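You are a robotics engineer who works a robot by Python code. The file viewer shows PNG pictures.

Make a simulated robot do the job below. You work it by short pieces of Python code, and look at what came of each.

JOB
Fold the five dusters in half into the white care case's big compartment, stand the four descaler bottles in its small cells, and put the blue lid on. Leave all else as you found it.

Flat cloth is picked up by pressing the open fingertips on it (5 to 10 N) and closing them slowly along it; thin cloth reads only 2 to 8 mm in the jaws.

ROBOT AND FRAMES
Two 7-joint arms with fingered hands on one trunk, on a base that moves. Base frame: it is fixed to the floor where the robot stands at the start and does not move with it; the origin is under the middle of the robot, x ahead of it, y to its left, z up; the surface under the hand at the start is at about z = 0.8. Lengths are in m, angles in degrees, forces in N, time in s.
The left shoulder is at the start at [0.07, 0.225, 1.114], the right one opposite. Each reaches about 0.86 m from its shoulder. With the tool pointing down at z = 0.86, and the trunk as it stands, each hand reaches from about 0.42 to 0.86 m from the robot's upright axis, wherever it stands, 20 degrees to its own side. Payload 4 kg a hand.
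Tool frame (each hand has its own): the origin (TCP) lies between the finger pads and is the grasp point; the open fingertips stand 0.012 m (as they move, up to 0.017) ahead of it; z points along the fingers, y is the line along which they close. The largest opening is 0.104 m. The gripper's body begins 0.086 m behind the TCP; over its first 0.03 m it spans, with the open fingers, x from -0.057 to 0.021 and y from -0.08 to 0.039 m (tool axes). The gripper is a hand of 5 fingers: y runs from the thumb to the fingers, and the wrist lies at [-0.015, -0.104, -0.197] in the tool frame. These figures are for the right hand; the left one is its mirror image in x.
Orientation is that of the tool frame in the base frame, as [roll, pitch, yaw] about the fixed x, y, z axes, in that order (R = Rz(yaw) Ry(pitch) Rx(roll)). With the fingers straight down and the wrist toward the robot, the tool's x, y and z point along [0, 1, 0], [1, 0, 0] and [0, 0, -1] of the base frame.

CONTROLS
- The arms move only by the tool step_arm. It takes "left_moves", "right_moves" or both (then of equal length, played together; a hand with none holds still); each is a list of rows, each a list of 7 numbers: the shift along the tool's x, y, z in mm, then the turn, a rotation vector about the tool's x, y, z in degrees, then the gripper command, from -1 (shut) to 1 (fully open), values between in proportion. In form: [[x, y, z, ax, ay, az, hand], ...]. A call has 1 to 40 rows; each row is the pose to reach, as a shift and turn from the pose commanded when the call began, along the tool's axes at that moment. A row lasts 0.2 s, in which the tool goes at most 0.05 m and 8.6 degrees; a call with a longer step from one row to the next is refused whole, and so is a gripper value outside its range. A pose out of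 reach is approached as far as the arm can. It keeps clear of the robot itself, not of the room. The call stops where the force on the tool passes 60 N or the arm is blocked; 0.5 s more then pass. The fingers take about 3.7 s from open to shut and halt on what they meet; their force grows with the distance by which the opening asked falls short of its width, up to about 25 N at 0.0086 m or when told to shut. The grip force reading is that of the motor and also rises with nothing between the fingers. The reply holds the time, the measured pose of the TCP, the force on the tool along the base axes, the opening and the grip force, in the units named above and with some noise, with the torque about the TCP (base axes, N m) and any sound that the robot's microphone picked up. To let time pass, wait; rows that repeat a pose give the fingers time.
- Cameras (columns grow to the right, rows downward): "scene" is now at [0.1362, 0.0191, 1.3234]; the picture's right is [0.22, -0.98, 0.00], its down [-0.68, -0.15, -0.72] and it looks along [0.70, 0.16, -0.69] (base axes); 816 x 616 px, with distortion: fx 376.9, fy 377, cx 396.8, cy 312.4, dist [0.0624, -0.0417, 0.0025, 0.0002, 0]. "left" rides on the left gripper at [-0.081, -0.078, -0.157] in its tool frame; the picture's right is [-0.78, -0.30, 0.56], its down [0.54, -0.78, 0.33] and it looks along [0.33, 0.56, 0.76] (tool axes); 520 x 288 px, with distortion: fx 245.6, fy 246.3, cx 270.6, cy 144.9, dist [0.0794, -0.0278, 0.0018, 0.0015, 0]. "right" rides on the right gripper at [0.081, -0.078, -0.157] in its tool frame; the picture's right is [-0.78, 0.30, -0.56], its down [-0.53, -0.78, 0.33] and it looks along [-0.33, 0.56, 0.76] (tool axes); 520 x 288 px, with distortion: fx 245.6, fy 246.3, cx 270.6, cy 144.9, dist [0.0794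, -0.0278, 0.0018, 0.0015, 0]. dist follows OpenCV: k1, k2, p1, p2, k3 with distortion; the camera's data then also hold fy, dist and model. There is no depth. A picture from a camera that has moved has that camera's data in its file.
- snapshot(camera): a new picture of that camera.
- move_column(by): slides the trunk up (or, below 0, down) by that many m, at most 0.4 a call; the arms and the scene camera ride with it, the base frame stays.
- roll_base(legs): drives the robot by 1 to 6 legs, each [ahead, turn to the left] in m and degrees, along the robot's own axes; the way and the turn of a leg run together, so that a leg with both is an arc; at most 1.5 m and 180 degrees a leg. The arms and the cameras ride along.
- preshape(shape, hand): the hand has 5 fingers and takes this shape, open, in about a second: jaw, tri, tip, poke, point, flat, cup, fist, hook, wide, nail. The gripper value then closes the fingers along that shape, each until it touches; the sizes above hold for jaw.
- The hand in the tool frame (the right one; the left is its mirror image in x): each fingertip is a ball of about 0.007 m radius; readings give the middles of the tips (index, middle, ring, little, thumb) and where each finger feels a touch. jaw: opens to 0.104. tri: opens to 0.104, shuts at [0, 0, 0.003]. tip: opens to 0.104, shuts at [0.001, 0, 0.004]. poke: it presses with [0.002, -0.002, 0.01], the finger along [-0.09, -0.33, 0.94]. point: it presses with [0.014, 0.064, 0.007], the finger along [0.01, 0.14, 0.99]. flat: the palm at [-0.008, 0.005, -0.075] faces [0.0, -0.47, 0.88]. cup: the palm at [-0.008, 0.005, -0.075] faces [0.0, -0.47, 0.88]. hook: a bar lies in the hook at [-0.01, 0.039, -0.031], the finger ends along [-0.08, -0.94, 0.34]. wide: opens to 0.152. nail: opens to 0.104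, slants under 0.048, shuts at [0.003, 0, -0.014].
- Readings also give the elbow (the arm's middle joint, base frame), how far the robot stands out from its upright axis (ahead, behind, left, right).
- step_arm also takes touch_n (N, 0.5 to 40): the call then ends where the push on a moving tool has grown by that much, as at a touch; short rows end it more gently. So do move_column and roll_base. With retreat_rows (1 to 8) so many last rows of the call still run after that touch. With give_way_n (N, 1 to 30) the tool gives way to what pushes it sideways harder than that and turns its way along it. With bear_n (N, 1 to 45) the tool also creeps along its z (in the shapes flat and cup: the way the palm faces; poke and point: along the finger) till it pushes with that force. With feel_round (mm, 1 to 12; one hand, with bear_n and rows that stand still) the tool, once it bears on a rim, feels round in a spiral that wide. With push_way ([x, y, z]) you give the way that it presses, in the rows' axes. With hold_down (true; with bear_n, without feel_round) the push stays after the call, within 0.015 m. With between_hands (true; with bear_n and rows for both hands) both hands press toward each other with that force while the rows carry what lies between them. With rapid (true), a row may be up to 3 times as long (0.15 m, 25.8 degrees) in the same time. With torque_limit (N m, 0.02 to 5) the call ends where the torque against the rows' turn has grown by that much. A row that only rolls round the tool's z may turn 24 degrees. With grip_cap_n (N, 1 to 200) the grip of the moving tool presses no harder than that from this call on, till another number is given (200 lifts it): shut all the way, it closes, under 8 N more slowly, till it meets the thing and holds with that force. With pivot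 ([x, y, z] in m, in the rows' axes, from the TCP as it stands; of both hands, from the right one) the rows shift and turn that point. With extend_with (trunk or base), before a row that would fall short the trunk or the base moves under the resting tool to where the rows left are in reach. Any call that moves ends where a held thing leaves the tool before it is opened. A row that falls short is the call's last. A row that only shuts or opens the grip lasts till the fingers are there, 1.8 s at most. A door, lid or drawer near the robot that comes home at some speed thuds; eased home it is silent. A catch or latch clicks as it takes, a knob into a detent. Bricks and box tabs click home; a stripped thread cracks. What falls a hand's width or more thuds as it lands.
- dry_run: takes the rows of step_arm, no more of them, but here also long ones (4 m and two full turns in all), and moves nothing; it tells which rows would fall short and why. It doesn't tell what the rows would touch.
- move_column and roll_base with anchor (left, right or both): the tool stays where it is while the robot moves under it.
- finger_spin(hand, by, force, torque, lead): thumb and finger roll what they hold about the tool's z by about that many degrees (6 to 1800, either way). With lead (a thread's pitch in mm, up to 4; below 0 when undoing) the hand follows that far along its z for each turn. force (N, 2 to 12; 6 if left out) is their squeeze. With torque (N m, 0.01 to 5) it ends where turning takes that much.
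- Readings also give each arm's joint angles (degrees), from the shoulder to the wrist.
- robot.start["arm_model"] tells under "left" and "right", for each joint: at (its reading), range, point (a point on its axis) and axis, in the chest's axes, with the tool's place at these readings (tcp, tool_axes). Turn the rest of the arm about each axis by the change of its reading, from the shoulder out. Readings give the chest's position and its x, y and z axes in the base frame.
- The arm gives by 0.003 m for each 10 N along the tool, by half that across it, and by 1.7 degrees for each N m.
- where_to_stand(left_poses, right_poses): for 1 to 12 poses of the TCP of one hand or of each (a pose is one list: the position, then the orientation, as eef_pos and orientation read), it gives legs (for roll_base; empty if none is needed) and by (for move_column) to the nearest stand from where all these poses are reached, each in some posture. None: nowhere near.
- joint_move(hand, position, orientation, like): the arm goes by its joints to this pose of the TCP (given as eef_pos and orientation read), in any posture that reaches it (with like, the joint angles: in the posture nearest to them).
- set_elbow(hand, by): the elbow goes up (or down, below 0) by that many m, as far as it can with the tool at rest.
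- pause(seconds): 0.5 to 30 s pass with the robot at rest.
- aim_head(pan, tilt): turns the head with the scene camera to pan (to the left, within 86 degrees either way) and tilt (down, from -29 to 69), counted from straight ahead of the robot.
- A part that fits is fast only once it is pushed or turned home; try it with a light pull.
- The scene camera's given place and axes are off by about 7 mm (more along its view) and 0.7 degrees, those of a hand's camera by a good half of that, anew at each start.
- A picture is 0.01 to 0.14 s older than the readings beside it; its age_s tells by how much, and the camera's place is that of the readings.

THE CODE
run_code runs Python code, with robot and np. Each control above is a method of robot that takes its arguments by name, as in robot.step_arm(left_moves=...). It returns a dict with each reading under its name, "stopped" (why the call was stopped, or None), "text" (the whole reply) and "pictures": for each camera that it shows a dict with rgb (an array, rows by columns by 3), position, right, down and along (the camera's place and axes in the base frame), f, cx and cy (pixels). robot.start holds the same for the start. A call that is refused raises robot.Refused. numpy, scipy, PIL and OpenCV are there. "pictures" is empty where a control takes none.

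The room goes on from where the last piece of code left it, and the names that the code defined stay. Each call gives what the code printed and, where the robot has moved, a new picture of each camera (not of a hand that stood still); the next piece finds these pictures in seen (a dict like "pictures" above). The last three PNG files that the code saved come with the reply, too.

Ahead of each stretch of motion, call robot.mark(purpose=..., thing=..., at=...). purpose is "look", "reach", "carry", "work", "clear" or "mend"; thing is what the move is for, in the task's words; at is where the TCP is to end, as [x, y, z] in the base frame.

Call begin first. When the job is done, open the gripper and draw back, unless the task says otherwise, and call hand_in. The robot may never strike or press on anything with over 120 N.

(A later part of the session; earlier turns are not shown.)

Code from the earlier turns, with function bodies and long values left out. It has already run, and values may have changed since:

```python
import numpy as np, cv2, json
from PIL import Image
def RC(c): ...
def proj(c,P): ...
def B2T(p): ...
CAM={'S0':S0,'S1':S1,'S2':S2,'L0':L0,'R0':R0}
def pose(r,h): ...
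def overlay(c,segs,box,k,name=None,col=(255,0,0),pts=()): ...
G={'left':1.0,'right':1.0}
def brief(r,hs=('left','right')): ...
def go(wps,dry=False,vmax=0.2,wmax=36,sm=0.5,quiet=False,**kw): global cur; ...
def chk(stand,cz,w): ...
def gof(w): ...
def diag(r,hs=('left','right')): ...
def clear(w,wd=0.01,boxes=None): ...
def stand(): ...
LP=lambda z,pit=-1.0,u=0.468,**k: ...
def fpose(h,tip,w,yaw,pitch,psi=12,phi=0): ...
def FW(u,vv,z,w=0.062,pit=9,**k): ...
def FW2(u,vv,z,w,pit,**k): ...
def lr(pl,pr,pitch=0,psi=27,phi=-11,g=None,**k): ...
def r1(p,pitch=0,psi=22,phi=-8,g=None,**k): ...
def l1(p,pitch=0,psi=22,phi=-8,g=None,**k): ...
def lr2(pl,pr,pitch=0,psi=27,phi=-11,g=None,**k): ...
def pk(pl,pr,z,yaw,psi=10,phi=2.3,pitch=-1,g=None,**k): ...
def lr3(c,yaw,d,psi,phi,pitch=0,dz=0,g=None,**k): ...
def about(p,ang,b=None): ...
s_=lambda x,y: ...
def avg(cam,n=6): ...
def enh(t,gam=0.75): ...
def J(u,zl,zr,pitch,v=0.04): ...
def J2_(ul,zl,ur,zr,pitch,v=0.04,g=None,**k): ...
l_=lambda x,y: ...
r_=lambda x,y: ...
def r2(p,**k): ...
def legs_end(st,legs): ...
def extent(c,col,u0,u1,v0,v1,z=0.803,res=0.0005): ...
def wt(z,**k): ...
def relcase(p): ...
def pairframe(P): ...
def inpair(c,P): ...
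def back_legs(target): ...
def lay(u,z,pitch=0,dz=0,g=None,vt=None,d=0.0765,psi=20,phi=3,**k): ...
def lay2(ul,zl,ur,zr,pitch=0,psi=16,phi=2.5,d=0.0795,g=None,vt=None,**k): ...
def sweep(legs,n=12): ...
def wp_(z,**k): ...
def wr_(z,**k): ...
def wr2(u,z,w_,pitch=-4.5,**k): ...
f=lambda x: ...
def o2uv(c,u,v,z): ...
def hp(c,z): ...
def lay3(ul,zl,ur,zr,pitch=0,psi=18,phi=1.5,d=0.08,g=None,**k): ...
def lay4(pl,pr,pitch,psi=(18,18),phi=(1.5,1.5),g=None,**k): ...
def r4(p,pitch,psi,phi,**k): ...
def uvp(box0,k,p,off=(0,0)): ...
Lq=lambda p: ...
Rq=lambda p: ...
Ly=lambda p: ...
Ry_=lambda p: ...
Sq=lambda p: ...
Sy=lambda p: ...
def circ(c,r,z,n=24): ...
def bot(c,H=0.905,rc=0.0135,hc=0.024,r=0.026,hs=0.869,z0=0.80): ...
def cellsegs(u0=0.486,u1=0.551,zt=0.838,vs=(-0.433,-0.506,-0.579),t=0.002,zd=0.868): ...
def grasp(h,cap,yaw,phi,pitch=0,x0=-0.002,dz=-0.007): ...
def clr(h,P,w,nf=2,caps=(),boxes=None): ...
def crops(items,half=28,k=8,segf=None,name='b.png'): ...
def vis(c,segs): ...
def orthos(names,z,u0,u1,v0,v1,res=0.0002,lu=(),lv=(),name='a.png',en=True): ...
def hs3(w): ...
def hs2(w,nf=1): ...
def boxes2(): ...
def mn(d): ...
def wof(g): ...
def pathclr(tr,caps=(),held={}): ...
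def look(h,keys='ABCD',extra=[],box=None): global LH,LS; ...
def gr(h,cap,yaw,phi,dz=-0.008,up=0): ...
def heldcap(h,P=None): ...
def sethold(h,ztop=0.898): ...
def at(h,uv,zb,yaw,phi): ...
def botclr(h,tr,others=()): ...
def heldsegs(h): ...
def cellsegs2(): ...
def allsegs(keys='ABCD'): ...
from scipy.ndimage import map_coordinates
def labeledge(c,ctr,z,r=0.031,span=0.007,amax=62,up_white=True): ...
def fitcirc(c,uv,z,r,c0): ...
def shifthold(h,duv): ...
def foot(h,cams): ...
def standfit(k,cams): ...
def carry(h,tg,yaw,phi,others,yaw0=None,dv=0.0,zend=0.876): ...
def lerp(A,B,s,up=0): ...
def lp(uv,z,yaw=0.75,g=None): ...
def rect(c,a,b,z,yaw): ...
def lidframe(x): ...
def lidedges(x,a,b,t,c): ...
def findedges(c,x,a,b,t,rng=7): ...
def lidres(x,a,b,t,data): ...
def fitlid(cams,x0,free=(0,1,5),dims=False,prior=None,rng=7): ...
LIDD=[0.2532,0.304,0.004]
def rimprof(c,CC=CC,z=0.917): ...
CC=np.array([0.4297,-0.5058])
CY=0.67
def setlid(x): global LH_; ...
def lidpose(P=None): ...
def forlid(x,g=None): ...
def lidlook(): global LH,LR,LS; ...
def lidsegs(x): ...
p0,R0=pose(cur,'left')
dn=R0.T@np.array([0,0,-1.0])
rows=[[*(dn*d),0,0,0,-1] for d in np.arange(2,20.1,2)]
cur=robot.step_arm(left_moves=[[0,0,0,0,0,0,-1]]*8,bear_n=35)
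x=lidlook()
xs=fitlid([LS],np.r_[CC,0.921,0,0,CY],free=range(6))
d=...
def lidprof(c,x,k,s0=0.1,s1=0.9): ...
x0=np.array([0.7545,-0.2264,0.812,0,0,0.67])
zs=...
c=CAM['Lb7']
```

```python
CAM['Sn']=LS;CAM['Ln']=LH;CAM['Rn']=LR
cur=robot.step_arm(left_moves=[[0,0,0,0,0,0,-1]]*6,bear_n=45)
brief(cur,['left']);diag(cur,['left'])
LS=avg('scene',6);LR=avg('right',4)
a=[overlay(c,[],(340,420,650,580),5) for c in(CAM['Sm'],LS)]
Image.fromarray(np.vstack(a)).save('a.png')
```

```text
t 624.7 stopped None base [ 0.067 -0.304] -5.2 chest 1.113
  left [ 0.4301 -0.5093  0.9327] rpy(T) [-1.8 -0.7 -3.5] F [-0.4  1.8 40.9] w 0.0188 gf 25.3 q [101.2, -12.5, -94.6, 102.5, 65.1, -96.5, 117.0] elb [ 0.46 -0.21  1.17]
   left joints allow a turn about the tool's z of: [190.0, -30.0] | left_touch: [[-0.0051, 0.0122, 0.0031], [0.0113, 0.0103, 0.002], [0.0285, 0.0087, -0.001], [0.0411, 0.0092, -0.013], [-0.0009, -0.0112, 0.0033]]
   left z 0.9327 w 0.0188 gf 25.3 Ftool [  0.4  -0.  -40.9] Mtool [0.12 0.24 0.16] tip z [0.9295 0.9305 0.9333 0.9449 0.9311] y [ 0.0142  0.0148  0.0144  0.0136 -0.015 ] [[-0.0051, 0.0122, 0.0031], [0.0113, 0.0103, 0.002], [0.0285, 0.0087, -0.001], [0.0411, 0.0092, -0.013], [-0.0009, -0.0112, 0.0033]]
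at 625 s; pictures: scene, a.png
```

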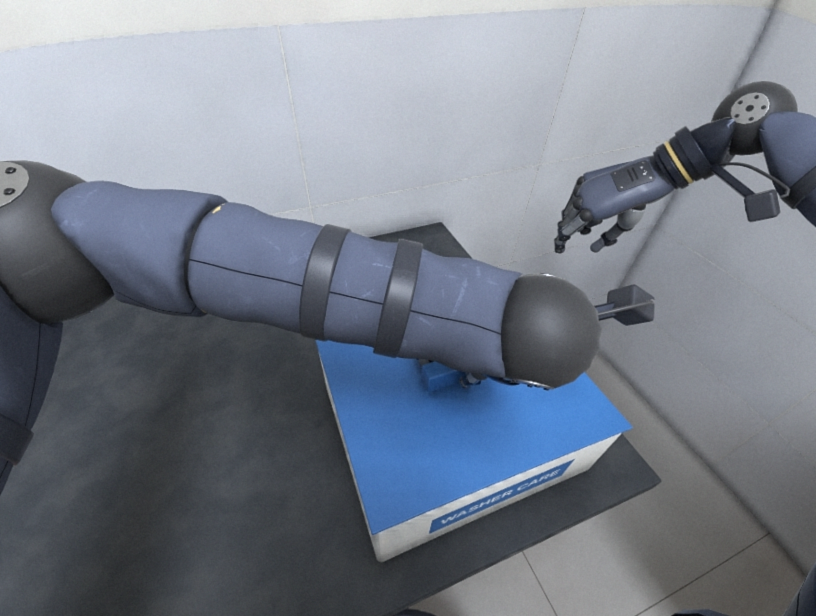

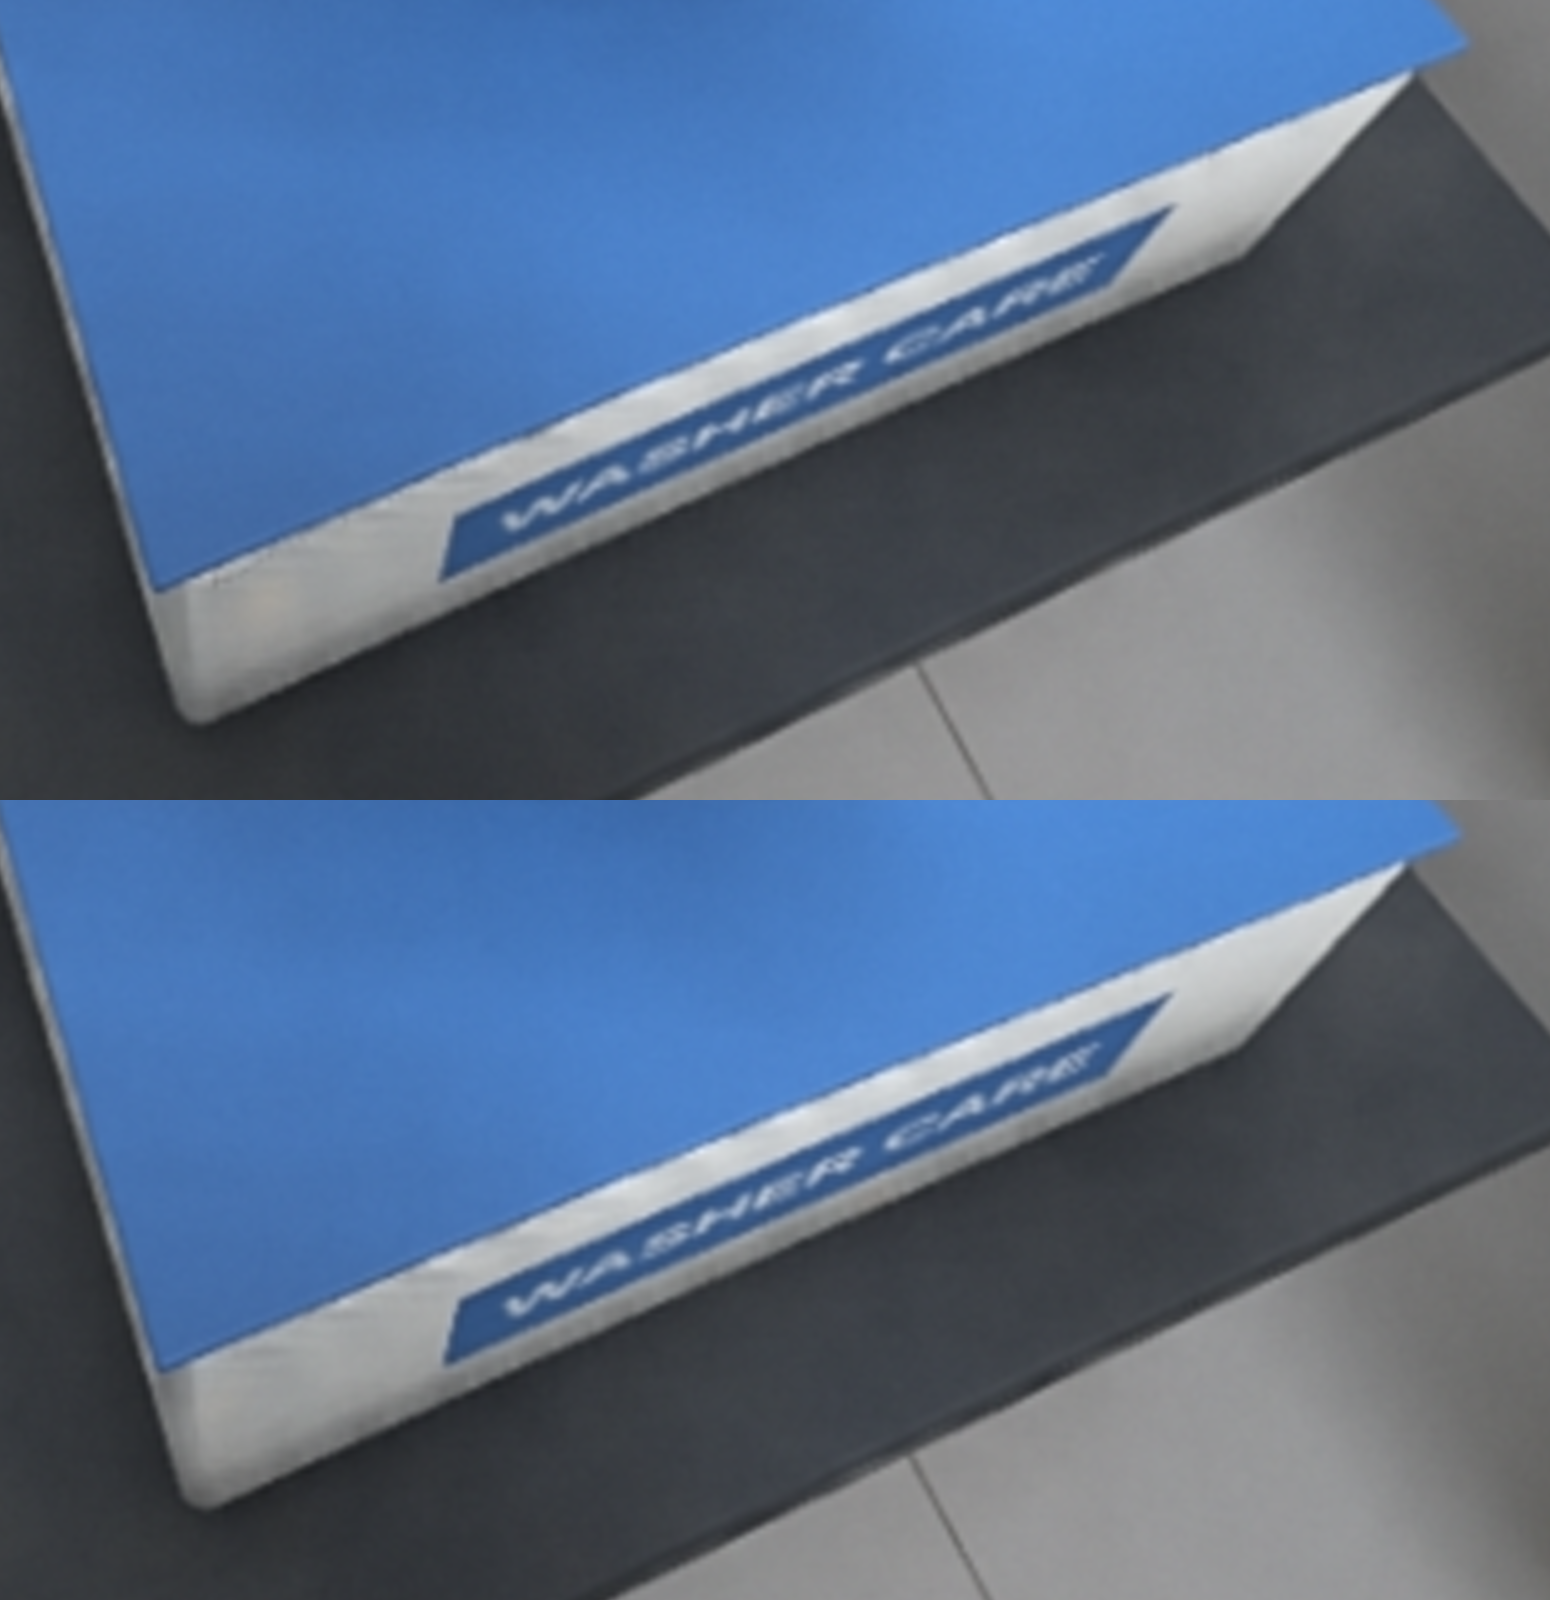

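```python
p0,R0=pose(cur,'left');up=R0.T@np.array([0,0,1.0])
robot.mark(purpose='clear',thing='blue lid',at=[float(v) for v in p0+[0,0,0.06]])
rows=[[*(up*d),0,0,0,-1] for d in(4,9,13,14.5)]+[[*(up*14.5),0,0,0,gof(w)] for w in(0.024,0.034)]
cur=robot.step_arm(left_moves=[[float(v) for v in r] for r in rows]);G['left']=gof(0.034)
brief(cur,['left'])
def camat(h,P):
    c=dict(LH);M=np.array([[-0.78,-0.30,0.56],[0.54,-0.78,0.33],[0.33,0.56,0.76]])
    c['position']=B2T(P[0]+P[1]@[-0.081,-0.078,-0.157]);c['right'],c['down'],c['along']=[B2T(P[1]@m) for m in M];return c
st=stand()
for w in((0.50,-0.19,0.89,-60,-15),(0.48,-0.19,0.88,-75,-20),(0.48,-0.2,0.89,-75,-10),(0.5,-0.2,0.89,-85,-20)):
    P=gr('left',np.array(w[:3]),w[3],w[4]);c=camat('left',P);chk(st,1.113,{'left':P})
    print('  cam',np.round(c['position'],3),np.round(proj(c,[[u,-0.355,0.917] for u in(0.31,0.43,0.55)])).tolist(),mn(clr('left',P,0.104)))
```

```text
t 627.0 stopped None base [ 0.067 -0.304] -5.2 chest 1.1138
  left [ 0.43   -0.5098  0.9336] rpy(T) [-1.6 -0.2 -3.2] F [ 0.2  0.7 14.2] w 0.0372 gf 8.9 q [98.0, -12.4, -92.3, 102.5, 62.8, -99.9, 115.7] elb [ 0.46 -0.21  1.16]
   left joints allow a turn about the tool's z of: [190.0, -30.0] | left_touch: [[-0.0097, 0.0285, 0.0114], [0.0152, 0.0257, 0.0123], -, -, [-0.0041, -0.0286, 0.0123]]
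(np.float64(0.06710554125300698), np.float64(-0.3041967559543346), -5.199999999999999) 1.113  l e0.000 a0.0 q[ 56  60 -60 139  54 -71  15] elb[0.34 0.17 1.02]
  cam [ 0.358 -0.183  1.016] [[210.0, 236.0], [324.0, -86.0], [220.0, 18.0]] {}
(np.float64(0.06710554125300698), np.float64(-0.3041967559543346), -5.199999999999999) 1.113  l e0.008 a0.8 q[ 45  62 -52 140  57 -65  -5] elb[0.31 0.18 1.  ]
  cam [ 0.334 -0.15   0.995] [[370.0, -261.0], [236.0, -36.0], [183.0, 64.0]] {}
(np.float64(0.06710554125300698), np.float64(-0.3041967559543346), -5.199999999999999) 1.113  l e0.000 a0.0 q[ 51  60 -54 136  71 -67  -5] elb[0.33 0.18 1.01]
  cam [ 0.356 -0.154  1.026] [[434.0, -188.0], [268.0, -15.0], [190.0, 68.0]] {}
(np.float64(0.06710554125300698), np.float64(-0.3041967559543346), -5.199999999999999) 1.113  l e0.000 a0.0 q[ 49  60 -52 135  69 -63 -19] elb[0.32 0.18 1.01]
  cam [ 0.363 -0.135  1.005] [[355.0, -237.0], [242.0, -19.0], [190.0, 85.0]] {}
at 627 s; pictures: scene, left
```

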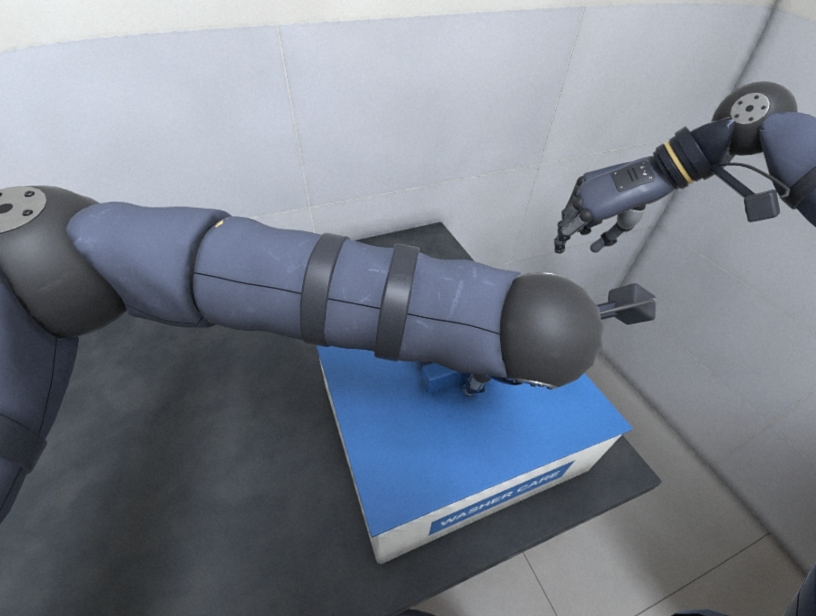

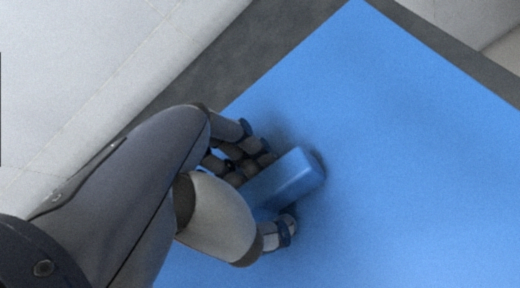

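```python
p0,R0=pose(cur,'left');pr,Rr=pose(cur,'right')
P=gr('left',np.array([0.52,-0.2,0.905]),-60,-12)
print(np.round(proj(camat('left',P),[[u,-0.355,0.917] for u in(0.45,0.5,0.55)])).tolist())
top=(p0+[0,0,0.06],R0)
wps=[{'left':(p0+[0,0,0.045],R0,gof(0.04)),'right':(pr,Rr,gof(0.05)),'v':0.09},
     {'left':(*lerp(top,P,0.2,0.025),gof(0.06)),'right':(pr,Rr,gof(0.07))},
     {'left':(*lerp(top,P,0.75,0.045),gof(0.09)),'right':(pr,Rr,gof(0.095))},
     {'left':(*P,1.0),'right':(pr,Rr,1.0)}]
tr=go(wps,dry=True)
B={'lid':((0.30,-0.66,0.8),(0.558,-0.353,0.923)),'handle':((0.419,-0.551,0.92),(0.441,-0.461,0.949))}
cl=[min(clear({'left':t[:2]},wof(t[2]),boxes=B).values()) for t in tr['left']];print(cl,pathclr(tr))
assert min(cl[4:])>10
robot.mark(purpose='clear',thing='blue lid',at=[float(v) for v in P[0]])
go(wps)
LS=avg('scene',8);LH=avg('left',6);LR=avg('right',6)
xe=np.r_[CC,0.922,0,0,CY]
print('S');xs=fitlid([LS],xe,free=(0,1,2,5));xs=fitlid([LS],xe,free=range(6))
print('all');xa=fitlid([LS,LR,LH],xe,free=range(6));xa=fitlid([LS,LR,LH],xe,free=(0,1,2,5))
overlay(LS,lidsegs(xa)+rect(CC,0.249,0.3,0.80,CY),(290,250,660,580),4,'a.png')
Image.fromarray(np.vstack([overlay(c,[],(0,0,520,288),3) for c in(LH,LR)])).save('b.png')
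```

```text
[[345.0, -48.0], [287.0, -4.0], [247.0, 25.0]]
14 rows; every row is in reach
left fingertips at the last pose, as now bent (base frame): [[0.576, -0.032, 0.889], [0.587, -0.019, 0.892], [0.594, -0.005, 0.9], [0.603, 0.002, 0.916], [0.539, 0.007, 0.891]]
right fingertips at the last pose, as now bent (base frame): [[0.777, -0.503, 0.967], [0.773, -0.533, 1.018], [0.787, -0.536, 1.03], [0.796, -0.537, 1.04], [0.78, -0.556, 0.968]]
[2, 5, 11, 22, 31, 51, 53, 49, 41, 38, 48, 63, 78, 83] {'lfar': (50, 9), 'lL': (47, 9), 'hands': (190, 0)}
t 630.4 stopped None base [ 0.067 -0.304] -5.2 chest 1.1141
  left [ 0.521  -0.2006  0.8942] rpy(T) [ 12.1   0.5 -60.1] F [-0.9  0.3 -1.5] w 0.1032 gf 0.0 q [95.6, 60.3, -101.4, 133.1, 62.2, -52.9, 23.7] elb [0.36 0.17 1.13]
  right [ 0.549  -0.7631  0.9705] rpy(T) [-15.2  -0.2  71.8] F [-1.3 -2.5 -0.7] w 0.1 gf 0.0 q [67.8, 75.9, -53.7, 88.8, 113.2, -77.0, -71.4] elb [ 0.18 -0.86  1.09]
   left joints allow a turn about the tool's z of: [210.0, -120.0] | right joints allow a turn about the tool's z of: [210.0, -120.0]
S
  fit [ 0.4313 -0.5063  0.9211] [0.   0.   0.35] [0.2532 0.304  0.004 ] rms 0.16 [[48, 48, 48, 48]]
  fit [ 0.4312 -0.5064  0.9211] [ 0.16 -0.2   0.4 ] [0.2532 0.304  0.004 ] rms 0.06 [[48, 48, 48, 48]]
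all
  fit [ 0.4301 -0.5058  0.9239] [0.66 0.37 0.49] [0.2532 0.304  0.004 ] rms 0.41 [[48, 48, 48, 48], [22, 0, 0, 27], [3, 0, 6, 0]]
  fit [ 0.4308 -0.5058  0.922 ] [0.   0.   0.32] [0.2532 0.304  0.004 ] rms 0.42 [[48, 48, 48, 48], [22, 0, 0, 27], [3, 0, 1, 0]]
at 630 s; pictures: scene, right, left, a.png, b.png
```

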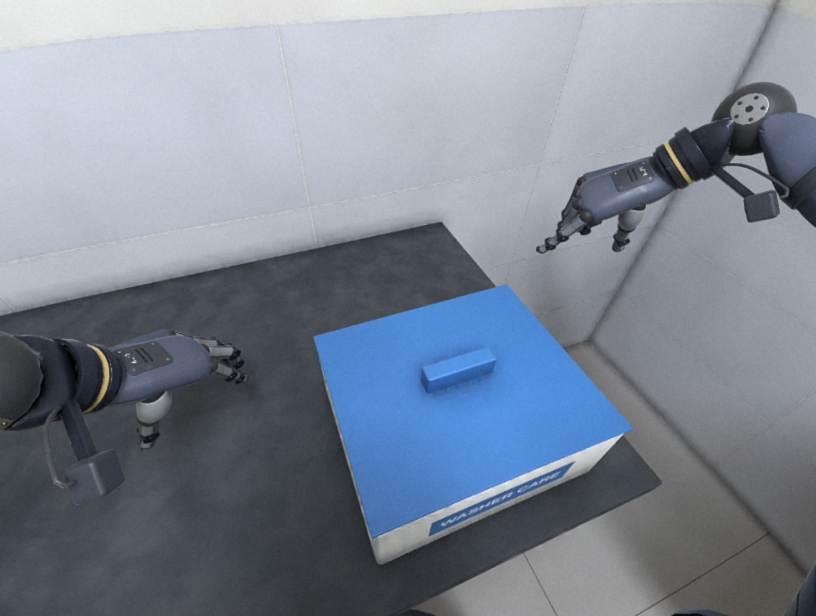

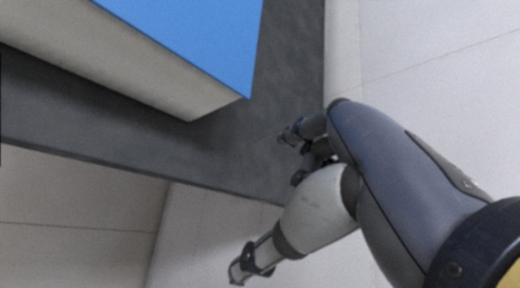

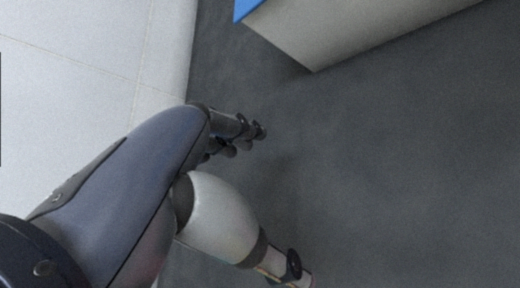

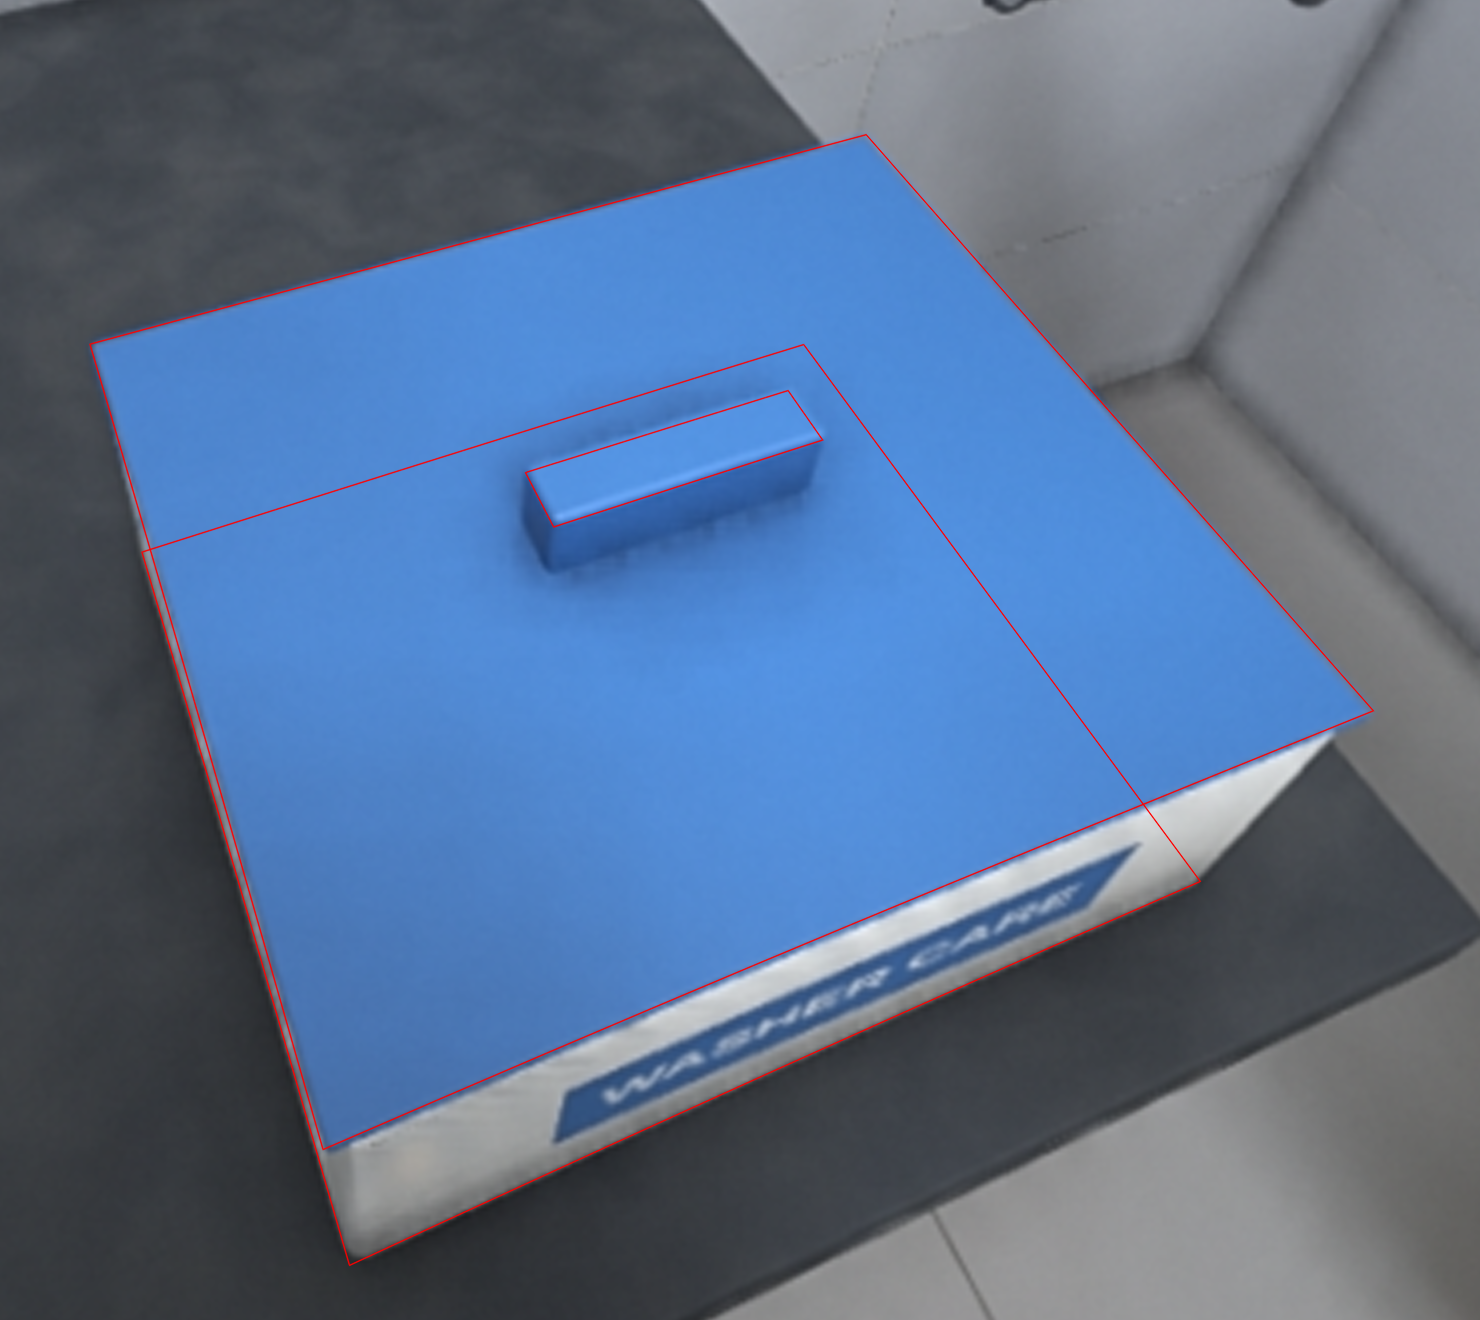

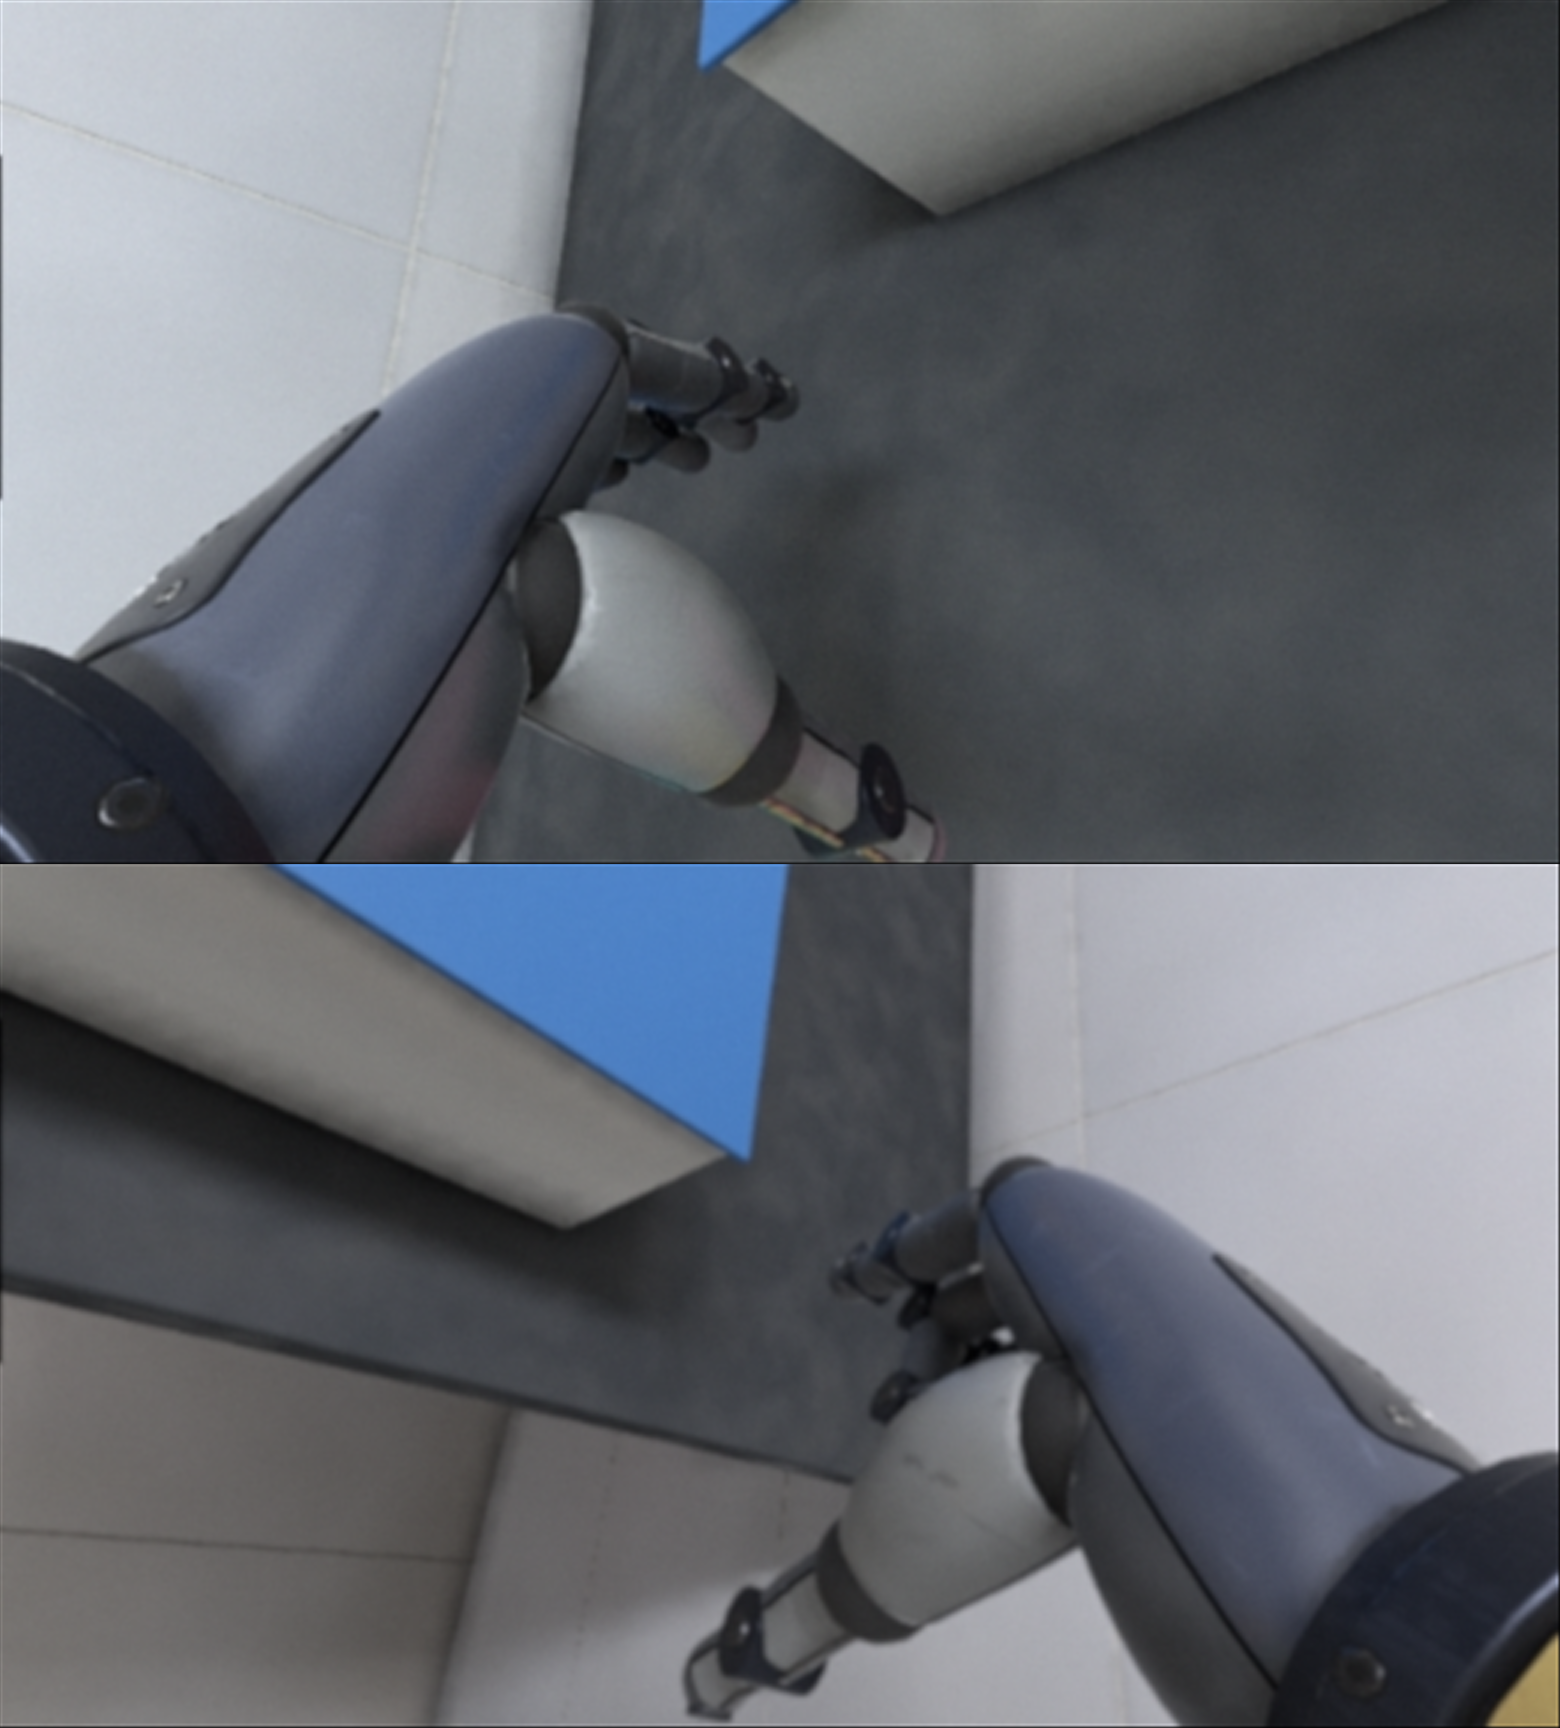

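Request:
hand_in()

```text
Handed in.
```

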